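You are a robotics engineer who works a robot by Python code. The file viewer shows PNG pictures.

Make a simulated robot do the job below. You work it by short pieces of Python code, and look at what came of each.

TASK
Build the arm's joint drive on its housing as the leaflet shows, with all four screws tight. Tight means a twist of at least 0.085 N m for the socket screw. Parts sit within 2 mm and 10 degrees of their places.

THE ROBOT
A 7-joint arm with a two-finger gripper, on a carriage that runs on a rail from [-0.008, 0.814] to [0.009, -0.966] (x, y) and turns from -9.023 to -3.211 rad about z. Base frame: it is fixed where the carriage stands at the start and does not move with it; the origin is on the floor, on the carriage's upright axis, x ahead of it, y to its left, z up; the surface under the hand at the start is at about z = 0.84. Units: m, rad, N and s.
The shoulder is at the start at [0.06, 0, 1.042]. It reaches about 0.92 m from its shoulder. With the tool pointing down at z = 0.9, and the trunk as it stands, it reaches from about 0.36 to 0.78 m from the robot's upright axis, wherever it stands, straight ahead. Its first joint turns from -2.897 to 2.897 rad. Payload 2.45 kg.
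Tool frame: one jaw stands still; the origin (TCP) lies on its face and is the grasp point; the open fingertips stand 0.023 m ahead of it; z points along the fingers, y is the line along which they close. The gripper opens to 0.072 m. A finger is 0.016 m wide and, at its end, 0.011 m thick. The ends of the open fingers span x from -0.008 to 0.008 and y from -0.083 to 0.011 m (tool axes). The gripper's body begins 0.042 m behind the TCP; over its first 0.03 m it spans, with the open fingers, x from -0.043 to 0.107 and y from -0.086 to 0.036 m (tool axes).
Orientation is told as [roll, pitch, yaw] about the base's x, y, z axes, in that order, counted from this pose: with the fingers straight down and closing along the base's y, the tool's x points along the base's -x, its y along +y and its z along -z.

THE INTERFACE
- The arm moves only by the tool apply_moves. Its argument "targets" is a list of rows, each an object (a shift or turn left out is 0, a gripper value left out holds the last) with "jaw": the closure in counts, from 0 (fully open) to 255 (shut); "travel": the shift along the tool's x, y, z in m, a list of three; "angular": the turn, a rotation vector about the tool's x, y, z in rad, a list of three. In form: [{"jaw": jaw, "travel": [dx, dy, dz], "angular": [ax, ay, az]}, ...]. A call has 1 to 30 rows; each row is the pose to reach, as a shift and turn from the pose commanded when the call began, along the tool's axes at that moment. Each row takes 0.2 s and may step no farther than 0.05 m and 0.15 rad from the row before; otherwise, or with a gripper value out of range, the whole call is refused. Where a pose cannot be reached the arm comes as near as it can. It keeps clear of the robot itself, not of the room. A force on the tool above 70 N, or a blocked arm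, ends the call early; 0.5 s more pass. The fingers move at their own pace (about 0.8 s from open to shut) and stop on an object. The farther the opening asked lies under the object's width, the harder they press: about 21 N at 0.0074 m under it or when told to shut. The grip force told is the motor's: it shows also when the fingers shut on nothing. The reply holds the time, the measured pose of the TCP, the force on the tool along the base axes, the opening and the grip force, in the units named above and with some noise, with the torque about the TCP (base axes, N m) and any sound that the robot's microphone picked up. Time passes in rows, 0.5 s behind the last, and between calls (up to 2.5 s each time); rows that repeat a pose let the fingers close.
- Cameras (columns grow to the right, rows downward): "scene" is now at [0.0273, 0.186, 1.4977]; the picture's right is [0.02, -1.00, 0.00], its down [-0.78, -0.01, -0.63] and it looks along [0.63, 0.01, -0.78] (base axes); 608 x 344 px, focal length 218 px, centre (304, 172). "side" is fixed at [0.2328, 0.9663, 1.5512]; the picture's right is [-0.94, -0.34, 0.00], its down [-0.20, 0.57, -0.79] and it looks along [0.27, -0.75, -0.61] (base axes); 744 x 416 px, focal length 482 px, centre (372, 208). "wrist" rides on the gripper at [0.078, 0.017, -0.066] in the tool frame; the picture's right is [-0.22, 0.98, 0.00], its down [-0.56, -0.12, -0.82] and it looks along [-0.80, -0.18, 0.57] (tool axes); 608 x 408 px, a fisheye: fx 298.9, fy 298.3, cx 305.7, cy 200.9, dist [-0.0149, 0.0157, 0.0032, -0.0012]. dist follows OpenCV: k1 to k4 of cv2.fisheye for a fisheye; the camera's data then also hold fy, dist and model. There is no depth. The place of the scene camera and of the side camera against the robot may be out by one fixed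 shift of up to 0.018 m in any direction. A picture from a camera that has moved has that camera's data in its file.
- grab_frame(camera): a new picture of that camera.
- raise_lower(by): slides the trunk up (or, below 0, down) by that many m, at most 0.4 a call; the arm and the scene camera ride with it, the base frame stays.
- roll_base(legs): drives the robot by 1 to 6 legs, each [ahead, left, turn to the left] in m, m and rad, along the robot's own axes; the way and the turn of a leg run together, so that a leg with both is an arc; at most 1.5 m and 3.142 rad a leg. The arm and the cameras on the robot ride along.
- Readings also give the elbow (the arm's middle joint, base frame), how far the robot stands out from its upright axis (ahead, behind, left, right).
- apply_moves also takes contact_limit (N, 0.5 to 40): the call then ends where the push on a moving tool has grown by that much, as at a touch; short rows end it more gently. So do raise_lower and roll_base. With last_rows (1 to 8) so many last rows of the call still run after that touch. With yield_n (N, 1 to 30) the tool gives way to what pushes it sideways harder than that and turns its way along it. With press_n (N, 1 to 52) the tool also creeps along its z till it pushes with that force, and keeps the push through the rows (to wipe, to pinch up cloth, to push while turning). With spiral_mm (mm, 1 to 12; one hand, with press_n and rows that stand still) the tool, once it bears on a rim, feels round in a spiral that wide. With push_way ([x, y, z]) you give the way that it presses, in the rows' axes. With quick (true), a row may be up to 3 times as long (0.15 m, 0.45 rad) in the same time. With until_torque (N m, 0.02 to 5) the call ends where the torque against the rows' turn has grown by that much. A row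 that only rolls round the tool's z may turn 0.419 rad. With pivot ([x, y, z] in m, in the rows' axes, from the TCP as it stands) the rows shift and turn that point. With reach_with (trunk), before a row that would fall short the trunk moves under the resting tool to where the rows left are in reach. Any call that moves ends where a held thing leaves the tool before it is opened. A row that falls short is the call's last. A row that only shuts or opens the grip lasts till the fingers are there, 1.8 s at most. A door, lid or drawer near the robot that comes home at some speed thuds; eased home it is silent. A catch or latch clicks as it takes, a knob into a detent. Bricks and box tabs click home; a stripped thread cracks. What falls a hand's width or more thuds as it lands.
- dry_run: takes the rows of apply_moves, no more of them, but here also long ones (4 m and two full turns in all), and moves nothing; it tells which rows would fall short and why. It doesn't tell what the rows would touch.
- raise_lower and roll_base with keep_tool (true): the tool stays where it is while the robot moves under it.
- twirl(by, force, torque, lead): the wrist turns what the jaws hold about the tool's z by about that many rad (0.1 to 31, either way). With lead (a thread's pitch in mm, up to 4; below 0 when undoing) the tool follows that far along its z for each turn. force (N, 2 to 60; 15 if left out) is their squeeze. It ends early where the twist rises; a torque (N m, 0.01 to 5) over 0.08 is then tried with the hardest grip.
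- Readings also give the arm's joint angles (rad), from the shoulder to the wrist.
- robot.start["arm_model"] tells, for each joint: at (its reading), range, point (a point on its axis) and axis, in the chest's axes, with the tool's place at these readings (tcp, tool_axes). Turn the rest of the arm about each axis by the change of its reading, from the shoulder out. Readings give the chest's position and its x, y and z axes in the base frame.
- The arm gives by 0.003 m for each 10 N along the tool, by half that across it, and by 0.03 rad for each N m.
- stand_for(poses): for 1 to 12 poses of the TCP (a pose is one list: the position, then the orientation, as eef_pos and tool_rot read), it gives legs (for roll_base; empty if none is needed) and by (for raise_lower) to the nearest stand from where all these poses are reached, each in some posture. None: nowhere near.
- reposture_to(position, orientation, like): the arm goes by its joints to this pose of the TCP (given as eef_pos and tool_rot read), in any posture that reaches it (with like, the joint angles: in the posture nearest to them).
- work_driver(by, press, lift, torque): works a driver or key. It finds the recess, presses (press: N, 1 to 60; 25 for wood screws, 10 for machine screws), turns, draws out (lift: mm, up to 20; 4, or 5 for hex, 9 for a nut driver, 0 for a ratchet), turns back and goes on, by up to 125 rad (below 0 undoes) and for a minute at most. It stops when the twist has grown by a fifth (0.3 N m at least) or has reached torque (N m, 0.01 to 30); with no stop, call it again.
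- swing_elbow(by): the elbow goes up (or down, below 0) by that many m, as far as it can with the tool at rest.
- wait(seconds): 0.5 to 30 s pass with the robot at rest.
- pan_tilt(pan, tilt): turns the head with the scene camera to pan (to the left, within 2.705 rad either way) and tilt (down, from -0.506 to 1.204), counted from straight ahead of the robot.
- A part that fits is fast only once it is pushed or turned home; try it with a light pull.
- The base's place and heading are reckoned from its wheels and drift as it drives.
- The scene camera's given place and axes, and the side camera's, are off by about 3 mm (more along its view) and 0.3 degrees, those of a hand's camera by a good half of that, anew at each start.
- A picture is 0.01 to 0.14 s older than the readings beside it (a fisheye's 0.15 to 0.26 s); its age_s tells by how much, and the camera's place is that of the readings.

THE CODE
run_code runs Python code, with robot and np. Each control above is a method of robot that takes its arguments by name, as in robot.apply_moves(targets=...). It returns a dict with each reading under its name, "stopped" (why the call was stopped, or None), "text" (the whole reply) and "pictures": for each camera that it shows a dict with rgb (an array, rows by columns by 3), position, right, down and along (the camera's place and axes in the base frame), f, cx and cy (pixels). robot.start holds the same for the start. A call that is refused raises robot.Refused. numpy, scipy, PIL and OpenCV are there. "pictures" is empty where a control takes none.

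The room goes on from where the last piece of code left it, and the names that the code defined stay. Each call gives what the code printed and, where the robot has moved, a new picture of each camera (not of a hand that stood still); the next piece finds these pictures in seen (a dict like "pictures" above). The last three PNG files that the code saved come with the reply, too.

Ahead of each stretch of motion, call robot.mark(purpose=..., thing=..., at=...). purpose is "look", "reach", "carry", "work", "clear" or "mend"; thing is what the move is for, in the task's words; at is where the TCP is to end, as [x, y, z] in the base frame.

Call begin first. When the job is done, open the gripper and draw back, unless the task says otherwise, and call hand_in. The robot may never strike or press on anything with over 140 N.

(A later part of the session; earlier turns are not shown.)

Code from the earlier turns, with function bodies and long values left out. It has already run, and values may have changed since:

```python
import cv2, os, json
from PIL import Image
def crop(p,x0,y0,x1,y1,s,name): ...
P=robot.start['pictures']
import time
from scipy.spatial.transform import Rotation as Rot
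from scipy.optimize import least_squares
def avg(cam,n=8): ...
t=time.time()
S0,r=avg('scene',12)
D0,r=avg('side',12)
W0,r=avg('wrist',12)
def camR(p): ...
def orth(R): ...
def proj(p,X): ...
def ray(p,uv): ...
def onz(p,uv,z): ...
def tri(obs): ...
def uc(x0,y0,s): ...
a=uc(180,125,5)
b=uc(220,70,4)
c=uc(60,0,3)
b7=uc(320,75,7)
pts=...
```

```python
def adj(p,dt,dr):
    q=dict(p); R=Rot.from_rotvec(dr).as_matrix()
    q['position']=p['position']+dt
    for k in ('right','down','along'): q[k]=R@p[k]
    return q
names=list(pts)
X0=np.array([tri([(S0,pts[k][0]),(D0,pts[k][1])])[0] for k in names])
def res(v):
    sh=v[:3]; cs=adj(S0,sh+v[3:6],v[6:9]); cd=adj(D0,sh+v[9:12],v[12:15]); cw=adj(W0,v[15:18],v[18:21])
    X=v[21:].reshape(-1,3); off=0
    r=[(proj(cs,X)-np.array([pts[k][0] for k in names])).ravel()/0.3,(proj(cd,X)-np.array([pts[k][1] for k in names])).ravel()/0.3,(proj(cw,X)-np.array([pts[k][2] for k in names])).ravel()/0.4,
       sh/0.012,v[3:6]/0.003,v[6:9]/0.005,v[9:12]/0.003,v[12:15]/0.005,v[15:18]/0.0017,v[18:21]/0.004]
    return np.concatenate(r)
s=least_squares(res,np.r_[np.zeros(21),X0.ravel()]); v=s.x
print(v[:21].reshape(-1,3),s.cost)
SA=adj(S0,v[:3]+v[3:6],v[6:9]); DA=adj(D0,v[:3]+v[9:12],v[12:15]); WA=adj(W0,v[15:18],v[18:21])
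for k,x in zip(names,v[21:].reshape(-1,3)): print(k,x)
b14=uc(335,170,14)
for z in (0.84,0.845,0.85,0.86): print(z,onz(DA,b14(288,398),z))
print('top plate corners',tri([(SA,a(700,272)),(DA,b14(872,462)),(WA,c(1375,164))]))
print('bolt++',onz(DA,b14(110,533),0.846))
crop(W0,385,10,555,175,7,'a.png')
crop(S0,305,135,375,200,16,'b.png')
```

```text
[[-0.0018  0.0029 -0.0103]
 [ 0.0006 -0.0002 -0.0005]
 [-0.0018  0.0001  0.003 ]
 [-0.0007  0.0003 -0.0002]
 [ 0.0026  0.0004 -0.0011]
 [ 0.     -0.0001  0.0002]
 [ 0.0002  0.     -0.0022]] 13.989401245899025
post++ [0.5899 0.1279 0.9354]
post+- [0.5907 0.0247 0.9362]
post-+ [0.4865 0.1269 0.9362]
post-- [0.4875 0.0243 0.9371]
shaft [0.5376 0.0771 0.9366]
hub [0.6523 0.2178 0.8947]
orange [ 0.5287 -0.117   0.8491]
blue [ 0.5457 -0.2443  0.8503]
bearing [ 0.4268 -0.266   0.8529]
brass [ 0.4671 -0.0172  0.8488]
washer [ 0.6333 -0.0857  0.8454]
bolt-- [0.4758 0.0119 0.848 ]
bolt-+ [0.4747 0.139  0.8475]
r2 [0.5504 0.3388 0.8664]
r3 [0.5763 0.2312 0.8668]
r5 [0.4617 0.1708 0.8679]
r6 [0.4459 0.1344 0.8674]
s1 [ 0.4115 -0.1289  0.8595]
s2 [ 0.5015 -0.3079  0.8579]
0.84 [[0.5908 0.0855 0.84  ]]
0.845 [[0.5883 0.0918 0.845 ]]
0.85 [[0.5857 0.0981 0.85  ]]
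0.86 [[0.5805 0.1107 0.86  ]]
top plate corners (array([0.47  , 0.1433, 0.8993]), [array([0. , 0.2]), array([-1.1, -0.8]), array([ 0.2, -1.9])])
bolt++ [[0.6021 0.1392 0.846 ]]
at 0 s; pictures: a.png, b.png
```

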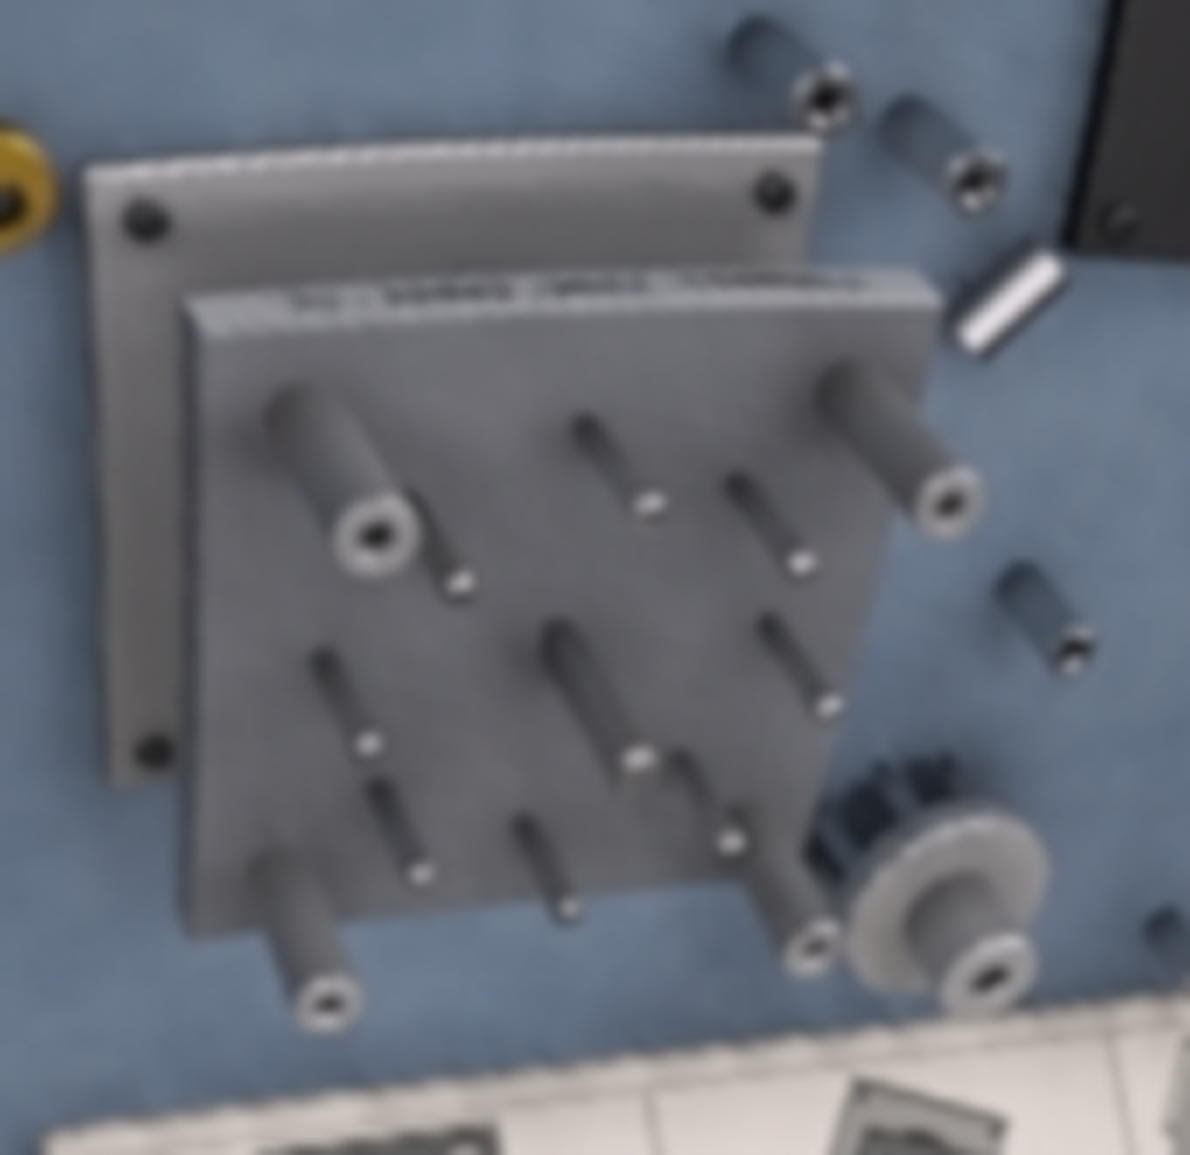

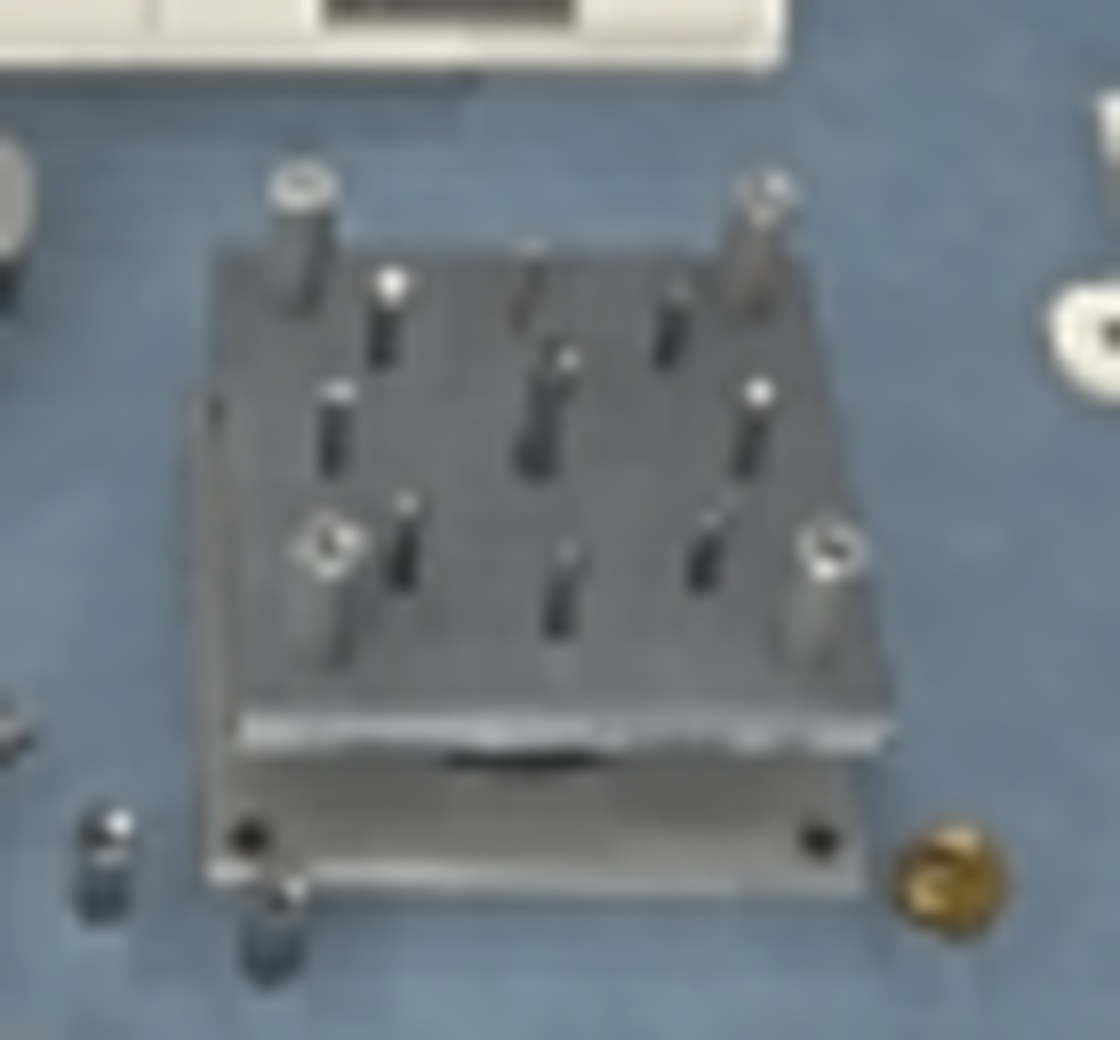

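```python
w4=uc(60,0,4); w7=uc(385,10,7)
def show(k,obs):
    X,e=tri(obs); print(k,X,e); return X
L={}
L['r1']=show('r1 top',[(SA,a(463,73)),(DA,b(181,695))])
L['r7']=show('r7 top',[(SA,a(630,386)),(DA,b(798,650))])
L['r8']=show('r8 top',[(SA,a(455,341)),(DA,b(683,774))])
L['r4']=show('r4 mid',[(SA,a(617,286)),(DA,b(624,654)),(WA,w7(1010,302))])
L['cover']=show('cover',[(SA,a(185,213)),(DA,b(236,1092))])
for n,(s_,d_) in enumerate([((184,146),(69,1085)),((286,191),(269,960)),((187,287),(405,1098)),((86,233),(200,1242))]): show('cover hole',[(SA,a(*s_)),(DA,b(*d_))])
L['black']=show('black',[(DA,b7(290,230)),(WA,w4(607,809))])
L['key']=show('key',[(DA,b7(337,85)),(WA,w4(648,928))])
show('key stand top',[(DA,b7(336,217)),(WA,w4(669,812))])
L['s3']=show('s3',[(DA,b7(499,360)),(WA,w4(692,613))])
lf=uc(240,55,9); ld=uc(130,60,5)
show('leaf TL',[(SA,lf(100,54)),(DA,ld(33,443))]);show('leaf TR',[(SA,lf(1086,63)),(DA,ld(628,25))])
show('leaf BL',[(SA,lf(153,755)),(DA,ld(527,1060))]);show('leaf BR',[(SA,lf(1025,757)),(DA,ld(946,530))])
for p in ([0.71,0.345,0.875],[0.69,-0.40,0.865],[0.55,0.53,0.87],[0.67,-0.33,0.96]):
    print(p,robot.stand_for(poses=[p+[0,0,0]]))
```

```text
r1 top [0.6975 0.3324 0.8669] [array([-0. ,  0.1]), array([-0.2, -0.2])]
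r7 top [0.4012 0.1892 0.8666] [array([ 0.1, -0.2]), array([0.2, 0.2])]
r8 top [0.4289 0.3073 0.8734] [array([-0.,  0.]), array([-0., -0.])]
r4 mid [0.4974 0.2008 0.847 ] [array([-0.2, -0.3]), array([-0.2, -0.3]), array([-0.5, -1.1])]
cover [0.5592 0.5331 0.8463] [array([-0. ,  0.1]), array([-0.1, -0.1])]
cover hole [0.6302 0.5536 0.8453] [array([-0. ,  0.1]), array([-0.2, -0.2])]
cover hole [0.5821 0.4608 0.8455] [array([-0.1,  0.4]), array([-0.6, -0.7])]
cover hole [0.4883 0.5121 0.8474] [array([-0. ,  0.1]), array([-0.1, -0.1])]
cover hole [0.538  0.6027 0.8459] [array([-0. ,  0.1]), array([-0.2, -0.2])]
black [ 0.7504 -0.3787  0.8443] [array([0.1, 0.3]), array([-0.1,  0.4])]
key [ 0.7023 -0.3123  0.9495] [array([0.1, 0.3]), array([-0.1,  0.6])]
key stand top [ 0.7029 -0.312   0.8884] [array([0.1, 0.3]), array([-0.1,  0.5])]
s3 [ 0.612  -0.265   0.8586] [array([0.1, 0.1]), array([-0. ,  0.2])]
leaf TL [0.8777 0.4084 1.1037] [array([-0. ,  0.3]), array([-0.3, -0.5])]
leaf TR [ 0.883  -0.011   1.1034] [array([ 0. , -0.1]), array([0.1, 0.2])]
leaf BL [0.7277 0.4062 0.8428] [array([-0.,  0.]), array([-0. , -0.1])]
leaf BR [ 0.7334 -0.0127  0.8446] [array([-0.,  0.]), array([-0., -0.])]
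[0.71, 0.345, 0.875] {'stopped': None, 'text': 'legs: [[-0.0022, 0.2341, 0.0]]\nby: 0.0', 'legs': [[-0.0022, 0.2341, 0.0]], 'by': 0.0, 'pictures': {}}
[0.69, -0.4, 0.865] {'stopped': None, 'text': 'legs: [[0.0029, -0.3105, 0.0]]\nby: 0.0', 'legs': [[0.0029, -0.3105, 0.0]], 'by': 0.0, 'pictures': {}}
[0.55, 0.53, 0.87] {'stopped': None, 'text': 'legs: [[-0.0022, 0.2299, 0.0]]\nby: 0.0', 'legs': [[-0.0022, 0.2299, 0.0]], 'by': 0.0, 'pictures': {}}
[0.67, -0.33, 0.96] {'stopped': None, 'text': 'legs: [[0.0022, -0.232, 0.0]]\nby: 0.0', 'legs': [[0.0022, -0.232, 0.0]], 'by': 0.0, 'pictures': {}}
at 0 s; pictures: scene, wrist, side
```

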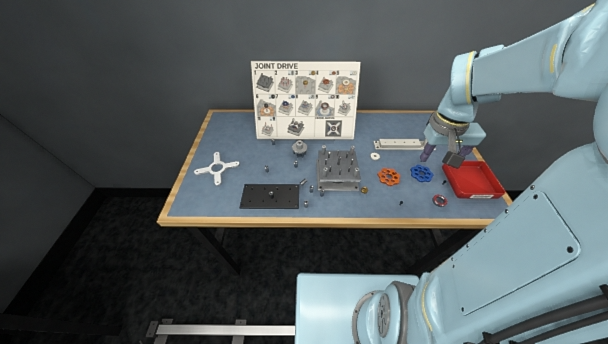

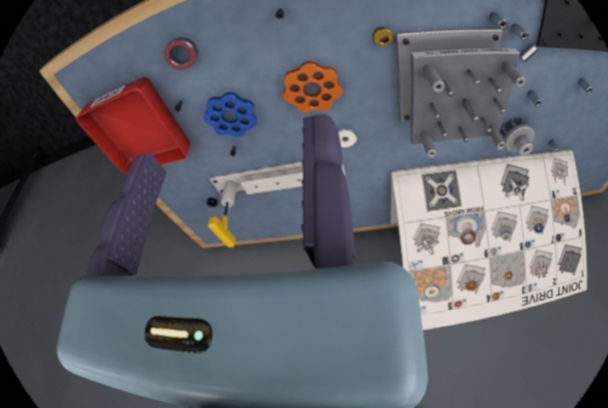

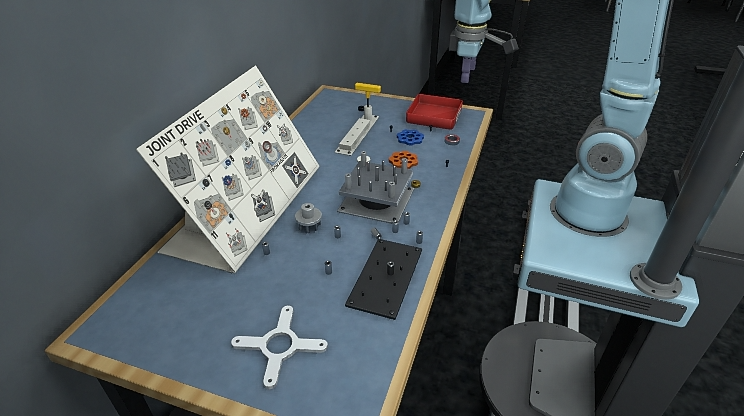

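```python
R0=np.diag([-1.,1,-1])
def rpy2R(rpy): return Rot.from_euler('xyz',rpy).as_matrix()@R0
def R2rpy(R): return Rot.from_matrix(R@R0).as_euler('xyz')
def Ryaw(deg): return rpy2R([0,0,np.radians(deg)])
LOG=[]; VIEWS={}
ST={'r':robot.start,'jaw':0}
def note(r,pr=True):
    ST['r']=r; LOG.append({k:v for k,v in r.items() if k!='pictures'})
    if pr: print('t',r['time_s'],'pos',r['eef_pos'],'rot',r['tool_rot'],'F',r['ft_force'],'T',r['ft_torque'],'w',r['width'],r['finger_force'],'STOP:',r['stopped'])
    extra=[l for l in r['text'].split('\n') if l.split(':')[0] not in ('time_s','eef_pos','tool_rot','ft_force','ft_torque','width','finger_force','joint angles','elbow','trunk travel left (down, up)','robot x, y, heading','stands out','chest position','chest axes','head pan, tilt')]
    if pr and extra: print('   |',' | '.join(extra))
    return r
robot.mark(purpose='reach',thing='first roller',at=[0.401,0.195,0.878])
r=note(robot.roll_base(legs=[[-0.0019,0.2,0.0]]))
print(r['text'])
W1,_=avg('wrist',6); S1,_=avg('scene',6)
print({k:v for k,v in W1.items() if k not in('rgb','f32','all')})
print(S1['position'])
crop(S1,250,125,480,225,6,'a.png')
crop(W1,100,0,608,330,3,'b.png')
```

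```text
t 1.8 pos [0.3841, 0.1045, 1.1243] rot [0.002, 0.0, 0.0] F [-0.3, -0.5, 0.5] T [0.02, 0.01, 0.02] w 0.072 0.2 STOP: None
time_s: 1.8
eef_pos: [0.3841, 0.1045, 1.1243]
tool_rot: [0.002, 0.0, 0.0]
ft_force: [-0.3, -0.5, 0.5]
ft_torque: [0.02, 0.01, 0.02]
width: 0.072
finger_force: 0.2
joint angles: [0.236, 0.016, -0.04, 2.124, -0.321, 1.175, -0.599]
elbow: [0.1007, 0.1874, 1.4508]
trunk travel left (down, up): [-0.525, 0.065]
robot x, y, heading: [-0.0022, 0.1944, 0.0]
stands out: [0.449, 0.228, 0.828, 1.374]
chest position: [-0.0008, 0.1974, 1.0423]
chest axes: [[1.0, -0.0016, -0.0001], [0.0016, 1.0, -0.0001], [0.0001, 0.0001, 1.0]]
head pan, tilt: [0.016, 0.892]
{'position': array([0.3066, 0.1219, 1.1882]), 'right': array([0.2193, 0.9757, 0.0003]), 'down': array([ 0.5594, -0.1261,  0.8192]), 'along': array([ 0.7993, -0.1794, -0.5735]), 'f': 298.9, 'cx': 305.7, 'cy': 200.9, 'fy': 298.3, 'dist': array([-0.0149,  0.0157,  0.0032, -0.0012]), 'model': 'fisheye', 'age_s': 0.203}
[0.0261 0.3833 1.4977]
at 2 s; pictures: scene, wrist, side, a.png, b.png
```

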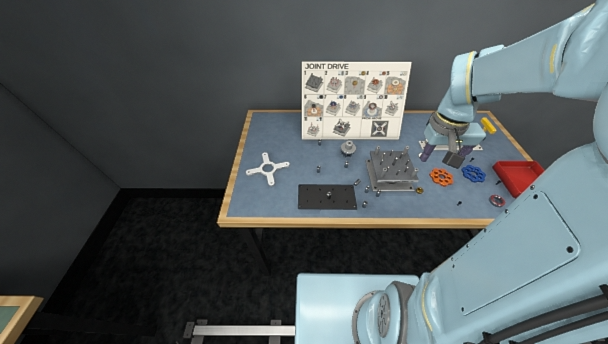

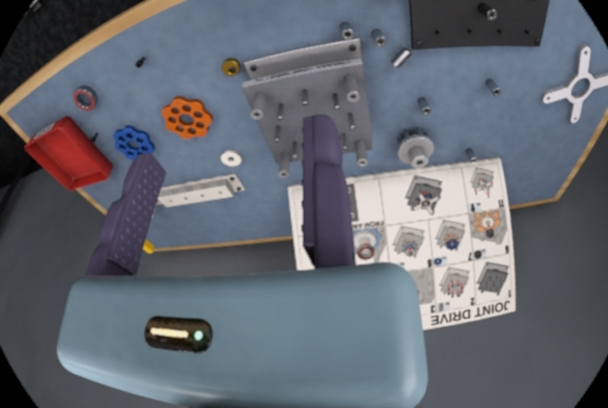

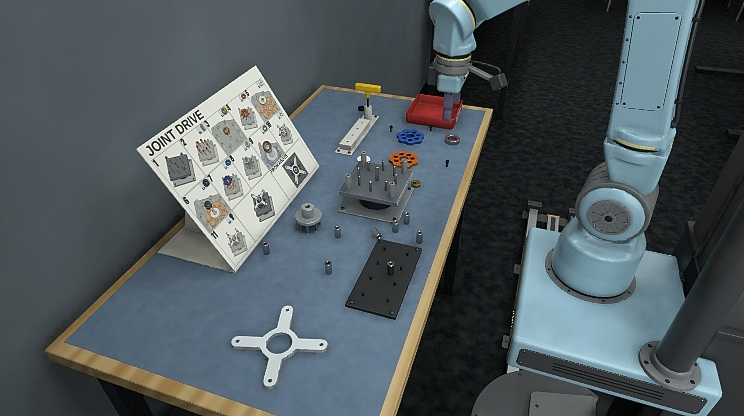

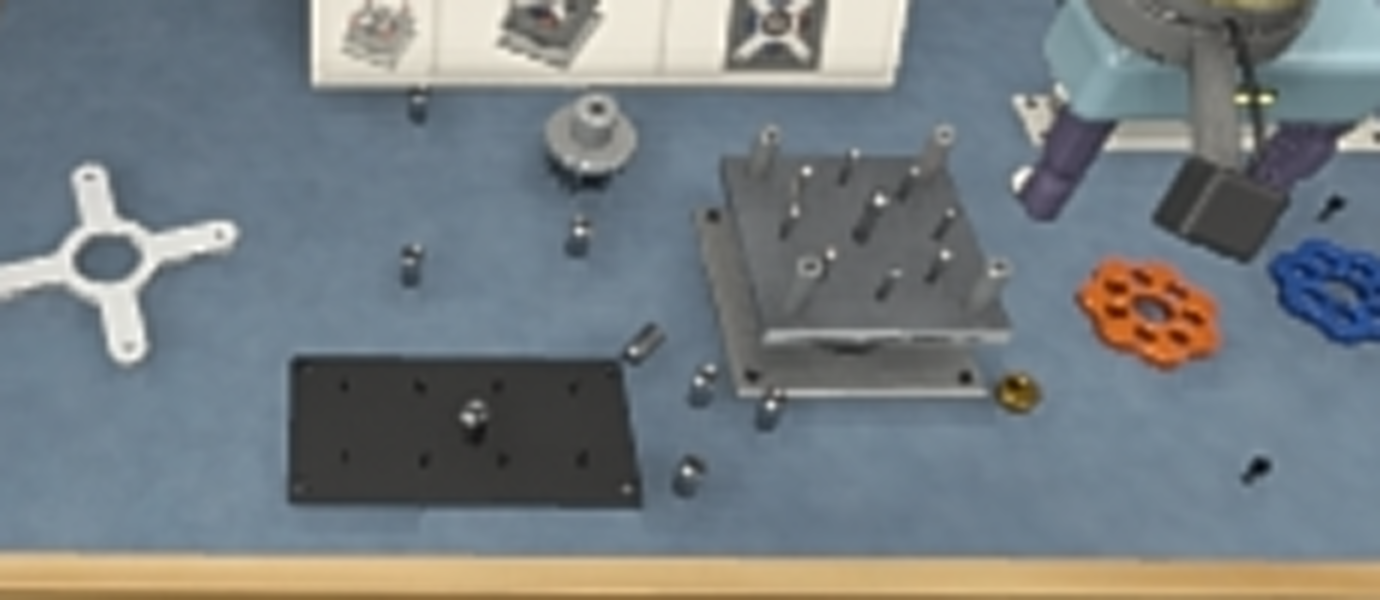

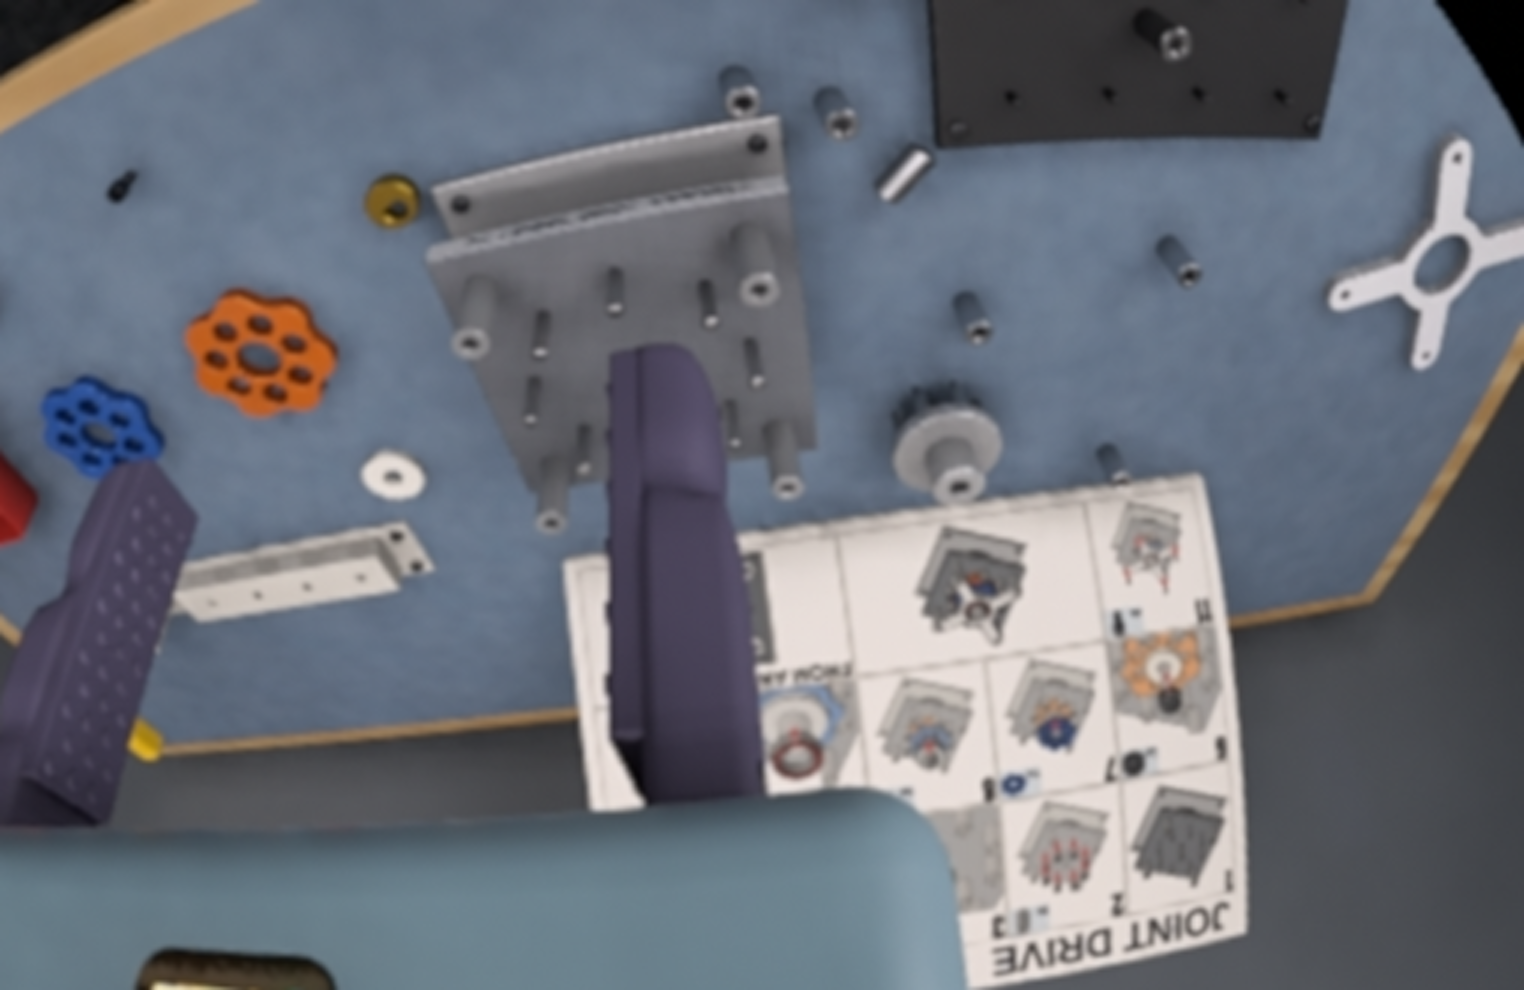

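```python
AM=robot.start['arm_model']
def fk(q,model=AM):
    p=np.array(model['tcp'],float); R=np.array(model['tool_axes'],float).T
    for i in range(6,-1,-1):
        ax=np.array(model['axis'][i],float); ax/=np.linalg.norm(ax); o=np.array(model['point'][i],float)
        Q=Rot.from_rotvec(ax*(q[i]-model['at'][i])).as_matrix(); p=o+Q@(p-o); R=Q@R
    return p,R
# camera in tool (nominal)
RCT=orth(camR(W0))@R0     # rows: camera axes in tool frame
PCT=np.array([0.078,0.017,-0.066])
def tool_from_cam(p):
    R=orth(camR(p)).T@RCT
    return p['position']-R@PCT,R
CMD={'p':np.array([0.3843,0.1052,1.1235]),'R':Ryaw(np.degrees(0.0016))}
def jawc(w): return int(round(np.clip(255*(1-w/0.072),0,255)))
def mkpath(ways,vmax=0.04,wmax=0.12,blend=0.03,nmin=2):
    """ways: list of (p,R,jaw or None); smooth path from CMD, returns list of (p,R,jaw)"""
    Ps=[CMD['p']]+[np.array(w[0],float) for w in ways]; Rs=[CMD['R']]; Js=[ST['jaw']]
    for w in ways:
        Rs.append(Rs[-1] if w[1] is None else w[1]); Js.append(Js[-1] if len(w)<3 or w[2] is None else w[2])
    seg=[max(np.linalg.norm(Ps[i+1]-Ps[i])/vmax,Rot.from_matrix(Rs[i].T@Rs[i+1]).magnitude()/wmax,1e-3) for i in range(len(ways))]
    cum=np.r_[0,np.cumsum(seg)]; T=cum[-1]
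    def at(s):
        s=min(max(s,0),T); i=min(np.searchsorted(cum,s,side='right')-1,len(seg)-1); u=(s-cum[i])/seg[i]
        return Ps[i]+(Ps[i+1]-Ps[i])*u, Rs[i]@Rot.from_rotvec(Rot.from_matrix(Rs[i].T@Rs[i+1]).as_rotvec()*u).as_matrix(), Js[i]+(Js[i+1]-Js[i])*u
    n=max(nmin,int(np.ceil(T+ (1.6 if T>1 else 0.6))))
    while True:
        k=np.arange(1,n+1); w=np.minimum(1,np.minimum(k,n+1-k)/2.6); s=np.cumsum(w)/w.sum()*T
        if np.max(np.diff(np.r_[0,s]))<=1.0001: break
        n+=1
    out=[]
    for si in s:
        p,R,j=at(si); h=min(blend/vmax,si,T-si)
        if h>1e-6 and len(ways)>1: p=np.mean([at(si+h*x)[0] for x in np.linspace(-1,1,9)],0)
        out.append((p,R,j))
    return out
def torows(path):
    return [{'jaw':int(round(j)),'travel':[float(x) for x in CMD['R'].T@(p-CMD['p'])],'angular':[float(x) for x in Rot.from_matrix(CMD['R'].T@R).as_rotvec()]} for p,R,j in path]
def run(path,pr=True,**kw):
    for i in range(0,len(path),30):
        part=path[i:i+30]
        r=robot.apply_moves(targets=torows(part),**kw); note(r,pr)
        ST['jaw']=int(round(part[-1][2]))
        if r['stopped'] or kw.get('press_n') or kw.get('yield_n'):
            CMD['p']=np.array(r['eef_pos'],float); CMD['R']=part[-1][1] if not kw.get('yield_n') else rpy2R(r['tool_rot']); LOG[-1]['cmd']=None
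            if r['stopped']: return r
        else:
            CMD['p']=part[-1][0].copy(); CMD['R']=part[-1][1].copy(); LOG[-1]['cmd']=(CMD['p'].copy(),CMD['R'].copy())
        if 'wrist' in r['pictures']: LOG[-1]['cam']=tool_from_cam(r['pictures']['wrist'])
    return r
def go(*ways,vmax=0.04,blend=0.03,wmax=0.12,**kw): return run(mkpath(ways,vmax=vmax,blend=blend,wmax=wmax),**kw)
def dry(*ways):
    Js=ST['jaw']; path=[]; R=CMD['R']
    for w in ways:
        R=R if w[1] is None else w[1]; path.append((np.array(w[0],float),R,Js))
    print(robot.dry_run(targets=torows(path))['text'])
def look(name,n=6):
    p,_=avg('wrist',n); p['cmd']=(CMD['p'].copy(),CMD['R'].copy()); p['rd']=LOG[-1]; VIEWS[name]=p
    tp,tR=tool_from_cam(p); fp,fR=fk(LOG[-1]['joint angles'])
    print(name,'cmd',CMD['p'],R2rpy(CMD['R']),'cam->',tp,R2rpy(tR),'fk',fp,R2rpy(fR),'chest',LOG[-1]['chest position'])
    return p
w3=uc(100,0,3)
for k,uv in (('post--',(470,343)),('post-+',(759,289)),('post++',(787,487)),('post+-',(551,522)),('r5',(841,122)),('r6',(743,101)),('r2',(1188,273))):
    X=v[21:].reshape(-1,3)[names.index(k)]; print(k,onz(W1,w3(*uv),X[2])[0]-X)
dry(([0.401,0.2,0.925],R0))
robot.mark(purpose='reach',thing='first roller',at=[0.401,0.197,0.878])
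r=go(([0.401,0.199,0.925],R0,jawc(0.026)))
V=look('r7a')
crop(V,150,0,450,220,4,'a.png')
```

```text
post-- [-0.0001  0.0032  0.    ]
post-+ [0.0005 0.0033 0.    ]
post++ [0.001 0.003 0.   ]
post+- [0.     0.0035 0.    ]
r5 [-0.001   0.0031  0.    ]
r6 [0.0007 0.0035 0.    ]
r2 [-0.0005  0.002   0.    ]
every row is in reach
t 3.9 pos [0.3993, 0.1997, 0.9236] rot [-0.001, 0.0, -0.006] F [0.0, 0.0, 0.5] T [0.0, 0.03, 0.02] w 0.0256 0.0 STOP: None
   | joints allow a turn about the tool's z of: [5.76, -3.84]
r7a cmd [0.401 0.199 0.925] [0. 0. 0.] cam-> [0.3997 0.2001 0.9231] [-0.0006  0.0014 -0.0086] fk [ 0.4013  0.0022 -0.1186] [-0.0013  0.0012 -0.0057] chest [-0.0009, 0.1979, 1.0423]
at 4 s; pictures: scene, wrist, side, a.png
```

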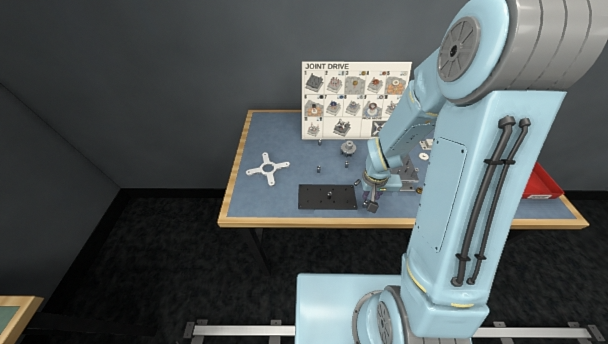

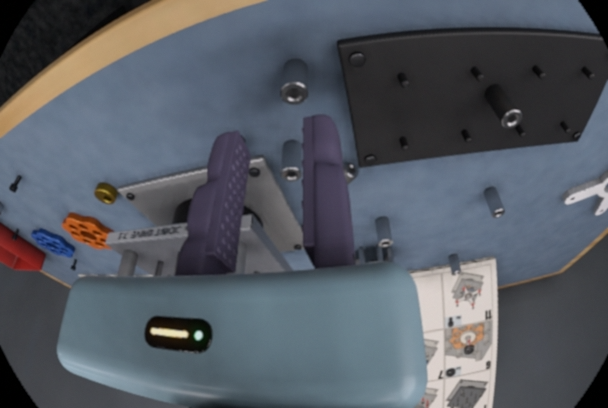

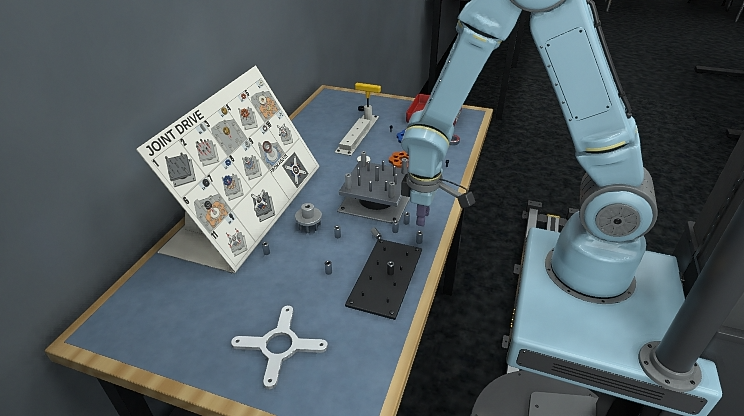

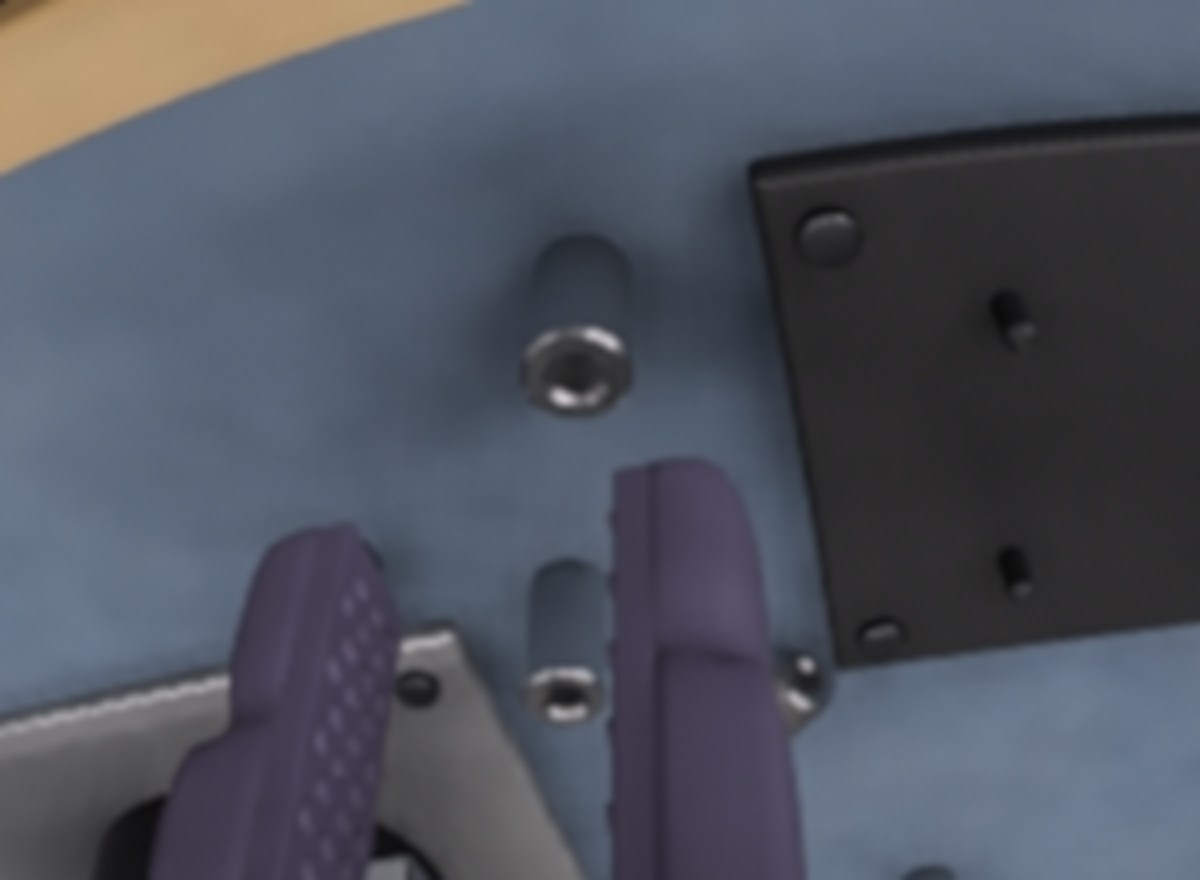

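```python
from scipy.ndimage import map_coordinates, gaussian_filter
def circ(c,r,n=48,ax=(0,0,1),a0=0,a1=2*np.pi):
    ax=np.array(ax,float); ax/=np.linalg.norm(ax); u=np.array([1.,0,0]) if abs(ax[0])<0.9 else np.array([0,1.,0]); u=u-ax*(u@ax); u/=np.linalg.norm(u); w=np.cross(ax,u)
    t=np.linspace(a0,a1,n); return np.array(c,float)+r*(np.outer(np.cos(t),u)+np.outer(np.sin(t),w))
def seg(a,b,n=12): return np.linspace(np.array(a,float),np.array(b,float),n)
def cylsil(p,c0,c1,r,n=10):
    c0=np.array(c0,float); c1=np.array(c1,float); ax=(c1-c0)/np.linalg.norm(c1-c0); d=p['position']-c0; d-=ax*(d@ax); D=np.linalg.norm(d); d/=D; w=np.cross(ax,d)
    cs=r/D; sn=np.sqrt(1-cs*cs)
    return [seg(c0+r*(cs*d+s*sn*w),c1+r*(cs*d+s*sn*w),n) for s in (1,-1)]
def neararc(p,c,r,ax=(0,0,1),n=16,half=1.35,far=False):
    c=np.array(c,float); ax=np.array(ax,float); ax/=np.linalg.norm(ax); d=p['position']-c; d-=ax*(d@ax); d/=np.linalg.norm(d)
    if far: d=-d
    w=np.cross(ax,d); t=np.linspace(-half,half,n); return c+r*(np.outer(np.cos(t),d)+np.outer(np.sin(t),w))
def cyl(p,c0,c1,r):
    ax=np.array(c1,float)-np.array(c0,float)
    return cylsil(p,c0,c1,r)+[neararc(p,c0,r,ax,half=1.55),circ(c1,r,ax=ax)]
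def overlay(p,curves,box=None,s=8,name='a.png',pad=12,gain=1.0,gamma=1.0,both=True,col=(0,255,0)):
    uv=[proj(p,c) for c in curves]
    if box is None:
        A=np.vstack(uv); box=(int(A[:,0].min()-pad),int(A[:,1].min()-pad),int(A[:,0].max()+pad),int(A[:,1].max()+pad))
    H,Wd=p['rgb'].shape[:2]; x0,y0,x1,y1=max(box[0],0),max(box[1],0),min(box[2],Wd),min(box[3],H)
    src=p.get('f32',p['rgb']).astype(np.float32)
    if s is None: s=max(1,int(min(800/(x1-x0),1000/(y1-y0))))
    im=cv2.resize(src[y0:y1,x0:x1],None,fx=s,fy=s,interpolation=cv2.INTER_CUBIC)
    im=np.clip(255*(np.clip(im*gain,0,255)/255)**gamma,0,255).astype(np.uint8); im2=im.copy()
    for u in uv:
        q=((u-[x0,y0]+0.5)*s-0.5)
        if len(q)==1: cv2.drawMarker(im2,tuple(int(round(x)) for x in q[0]),(255,0,0),cv2.MARKER_CROSS,9,1)
        else: cv2.polylines(im2,[np.round(q*16).astype(np.int32)],False,col,1,cv2.LINE_AA,4)
    Image.fromarray(np.hstack([im,im2]) if both else im2).save(name); print(name,'box',(x0,y0,x1,y1),'s',s)
    return uc(x0,y0,s)
def grad_at(p,uv,nrm,rng=2.5,step=0.125,mode='abs'):
    if 'sm' not in p: p['sm']=np.stack([gaussian_filter(np.asarray(p.get('f32',p['rgb']),float)[...,i],0.4) for i in range(3)],-1)
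    t=np.arange(-rng-0.5,rng+0.5+1e-9,step); Q=uv[:,None,:]+t[None,:,None]*nrm[:,None,:]
    I=np.stack([map_coordinates(p['sm'][...,i],[Q[...,1],Q[...,0]],order=3 if False else 1,mode='nearest') for i in range(3)],-1)
    k=int(round(0.5/step)); G=I[:,2*k:]-I[:,:-2*k]; t=t[k:-k]
    if isinstance(mode,str): g=np.linalg.norm(G,axis=2)
    else: g=np.maximum(G@np.asarray(mode,float),0)
    g=gaussian_filter(g,(0,0.5/step),mode='nearest'); i=np.argmax(g,1); m=g[np.arange(len(g)),i]; ok=(i>0)&(i<len(t)-1)
    i=np.clip(i,1,len(t)-2); ar=np.arange(len(g)); den=g[ar,i-1]-2*g[ar,i]+g[ar,i+1]
    off=t[i]+step*np.where(np.abs(den)>1e-9,0.5*(g[ar,i-1]-g[ar,i+1])/np.where(np.abs(den)>1e-9,den,1),0)
    return off,m*ok
def normals(uv):
    d=np.gradient(uv,axis=0); d/=np.maximum(np.linalg.norm(d,axis=1),1e-9)[:,None]; return np.c_[d[:,1],-d[:,0]]
def gripmask(p):
    if 'gm' not in p:
        im=p['rgb'].astype(float); m=((im[...,0]-im[...,1]>2.5)&(im[...,2]-im[...,1]>7)&(im[...,2]>im[...,0])).astype(np.uint8)
        m=cv2.morphologyEx(m,cv2.MORPH_OPEN,np.ones((5,5),np.uint8)); m=cv2.morphologyEx(m,cv2.MORPH_CLOSE,np.ones((7,7),np.uint8)); m[:112]=0; m[:,365:]=0
        cv2.fillPoly(m,[np.array([[70,278],[390,261],[412,270],[430,340],[430,408],[55,408],[55,340]])],1)
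        p['gm']=cv2.dilate(m,np.ones((7,7),np.uint8))
    return p['gm']
def fitedges(views,model,x0,sig,rngs=(3,2,1.5,1.5),thr=2.0,usemask=True,pr=True,cap=12):
    """model(x,view)-> list of 3D curves or (curve,mode) ; may return (cam,list)"""
    x=np.array(x0,float); x0=x.copy(); sig=np.array(sig,float)
    def ev(x,V):
        o=model(x,V); cam,cs=o if isinstance(o,tuple) else (V,o)
        return [(proj(cam,c[0]),c[1],c[2] if len(c)>2 else None) if isinstance(c,tuple) else (proj(cam,c),'abs',None) for c in cs]
    for rng in rngs:
        data=[]
        for V in views:
            tg=[];N=[];Wt=[]
            for uv,mode,vis in ev(x,V):
                n=normals(uv); off,m=grad_at(V,uv,n,rng,mode=mode); H,Wd=V['rgb'].shape[:2]
                ins=(uv[:,0]>3)&(uv[:,0]<Wd-4)&(uv[:,1]>3)&(uv[:,1]<H-4); w=np.where(m>thr,np.minimum(m,cap)/cap,0)*ins
                if vis is not None: w=w*vis
                if usemask and V.get('model')=='fisheye':
                    w=w*(gripmask(V)[np.clip(uv[:,1].round().astype(int),0,H-1),np.clip(uv[:,0].round().astype(int),0,Wd-1)]==0)
                tg.append(uv+n*off[:,None]);N.append(n);Wt.append(w)
            data.append((np.vstack(tg),np.vstack(N),np.concatenate(Wt)))
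        def rs(z):
            xx=x0+z*sig
            return np.concatenate([np.sum((np.vstack([e[0] for e in ev(xx,V)])-d[0])*d[1],1)*d[2]/0.35 for V,d in zip(views,data)])
        def rs2(z):
            r=rs(z); return np.r_[np.sign(r)*np.sqrt(np.log1p(r*r)),z]
        s=least_squares(rs2,(x-x0)/sig,method='lm',diff_step=None,max_nfev=20*(len(x)+1)); x=x0+s.x*sig
    r=rs(s.x); w=np.concatenate([d[2] for d in data]); sd=np.sqrt(np.diag(np.linalg.inv(s.jac.T@s.jac)))*sig
    if pr: print('fit',x*1000,'\n sd',sd*1000,'n',(w>0).sum(),'med px',round(float(np.median(np.abs(r[w>0]*0.35/w[w>0]))),2))
    return x
ZT=0.841
def m_roller(x,V):
    c0=[x[0],x[1],x[2]]; c1=[x[0],x[1],x[2]+x[4]-0.0006]
    return cylsil(V,np.add(c0,[0,0,0.002]),np.add(c1,[0,0,-0.001]),x[3],14)+[neararc(V,np.add(c0,[0,0,0.0005]),x[3]),neararc(V,c1,x[3],far=True)]
V=VIEWS['r7a']; g=onz(V,uc(150,0,4)(577,370),0.866)[0]; print(g)
x=fitedges([V],m_roller,[g[0],g[1],ZT,0.006,0.025],[0.003,0.003,0.0001,0.001,0.003])
overlay(V,m_roller(x,V),s=10,gain=1.5)
overlay(V,[np.array([[0.588,0.092,0.845]]),np.array([[0.588,0.092,0.862]])],box=(160,160,330,285),s=5,gain=1.6,name='b.png')
```

```text
[0.4015 0.1934 0.866 ]
fit [401.7776 193.1812 841.0003   6.9078  23.1676] 
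 sd [0.1726 0.0886 0.1    0.1176 0.4227] n 37 med px 0.11
a.png box (268, 45, 319, 113) s 10
b.png box (160, 160, 330, 285) s 5
at 4 s; pictures: a.png, b.png
```

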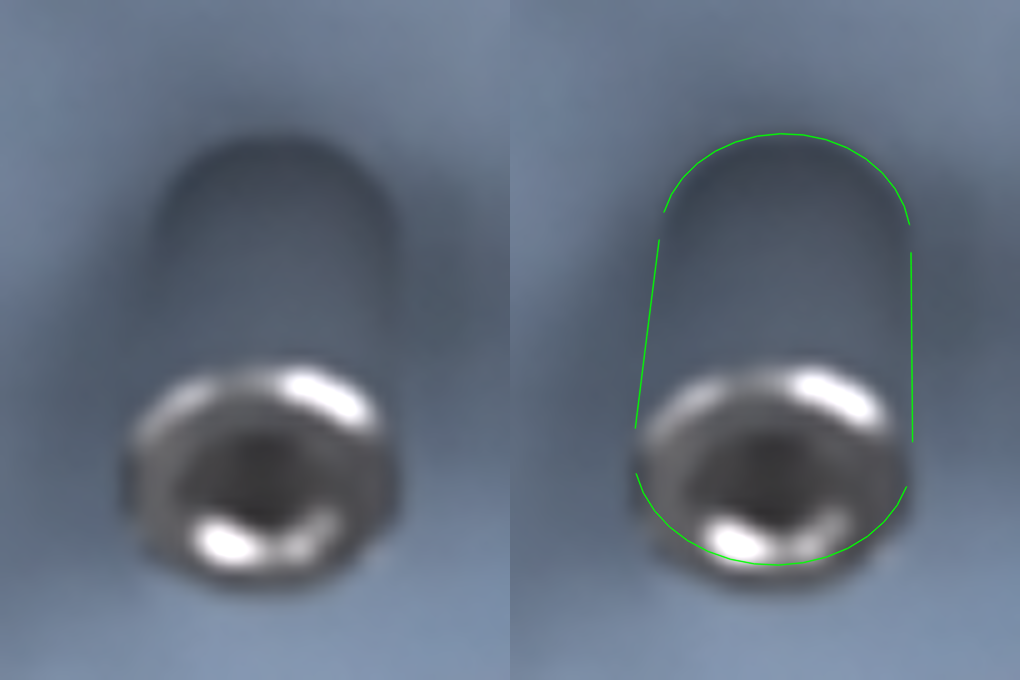

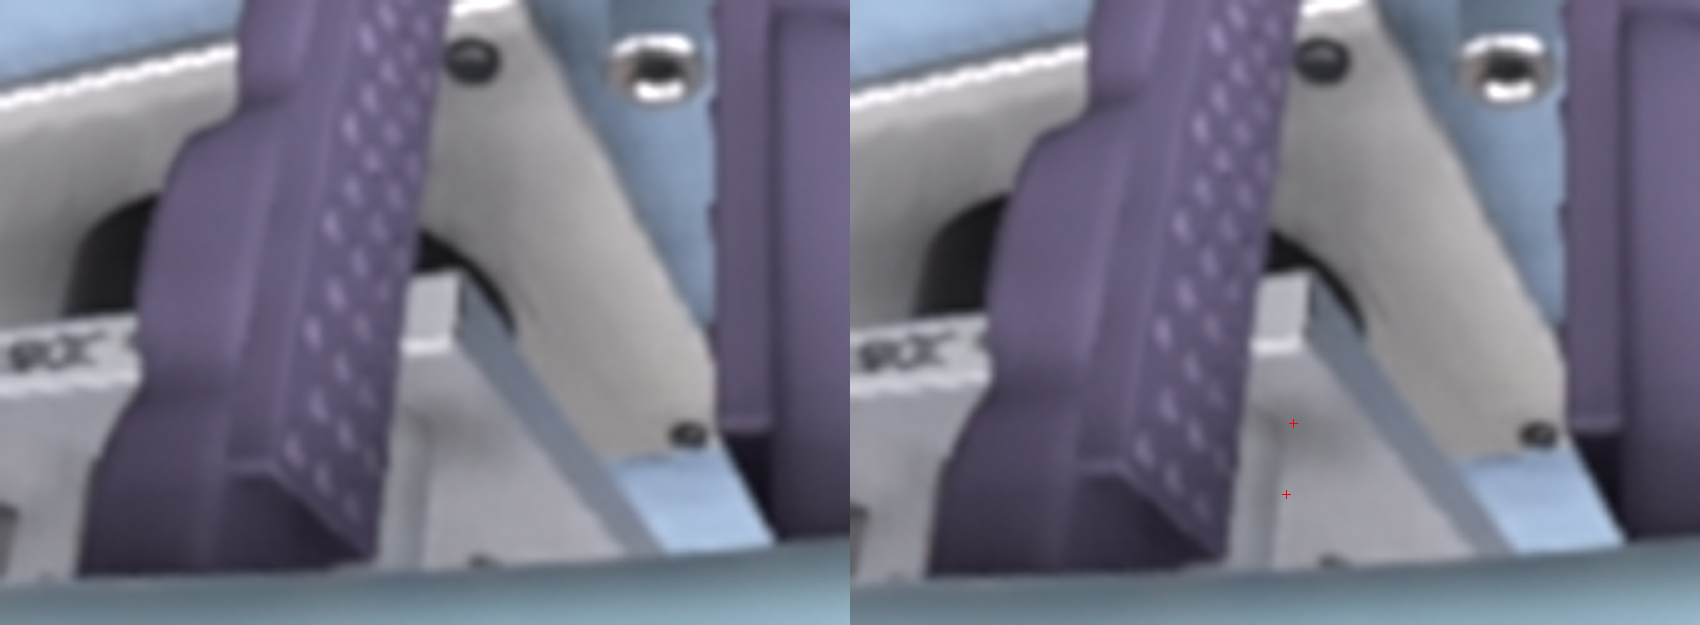

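```python
def toolcam(p,dt=np.zeros(3),dr=np.zeros(3)):
    q=dict(p); R=RCT@Rot.from_rotvec(dr).as_matrix().T
    q['position']=PCT+dt; q['right'],q['down'],q['along']=R; return q
def fingerlines(w):
    cs=[]
    for y in (0,-w):
        for x in (0.008,-0.008): cs.append(seg([x,y,0.023],[x,y,-0.03]))
        cs.append(seg([0.008,y,0.023],[-0.008,y,0.023]))
    cs.append(seg([0.008,0,0.023],[0.008,0.011,0.023])); cs.append(seg([0.008,-w,0.023],[0.008,-w-0.011,0.023]))
    return cs
overlay(toolcam(V),fingerlines(0.0256),box=(195,100,355,280),s=5,gain=1.5)
overlay(toolcam(W0),fingerlines(0.072),box=(80,140,190,290),s=6,gain=1.5,name='b.png')
print(RCT)
```

```text
a.png box (195, 100, 355, 280) s 5
b.png box (80, 140, 190, 290) s 6
[[-0.2168  0.9762  0.    ]
 [-0.56   -0.1243 -0.8191]
 [-0.7996 -0.1775  0.5737]]
at 4 s; pictures: a.png, b.png
```

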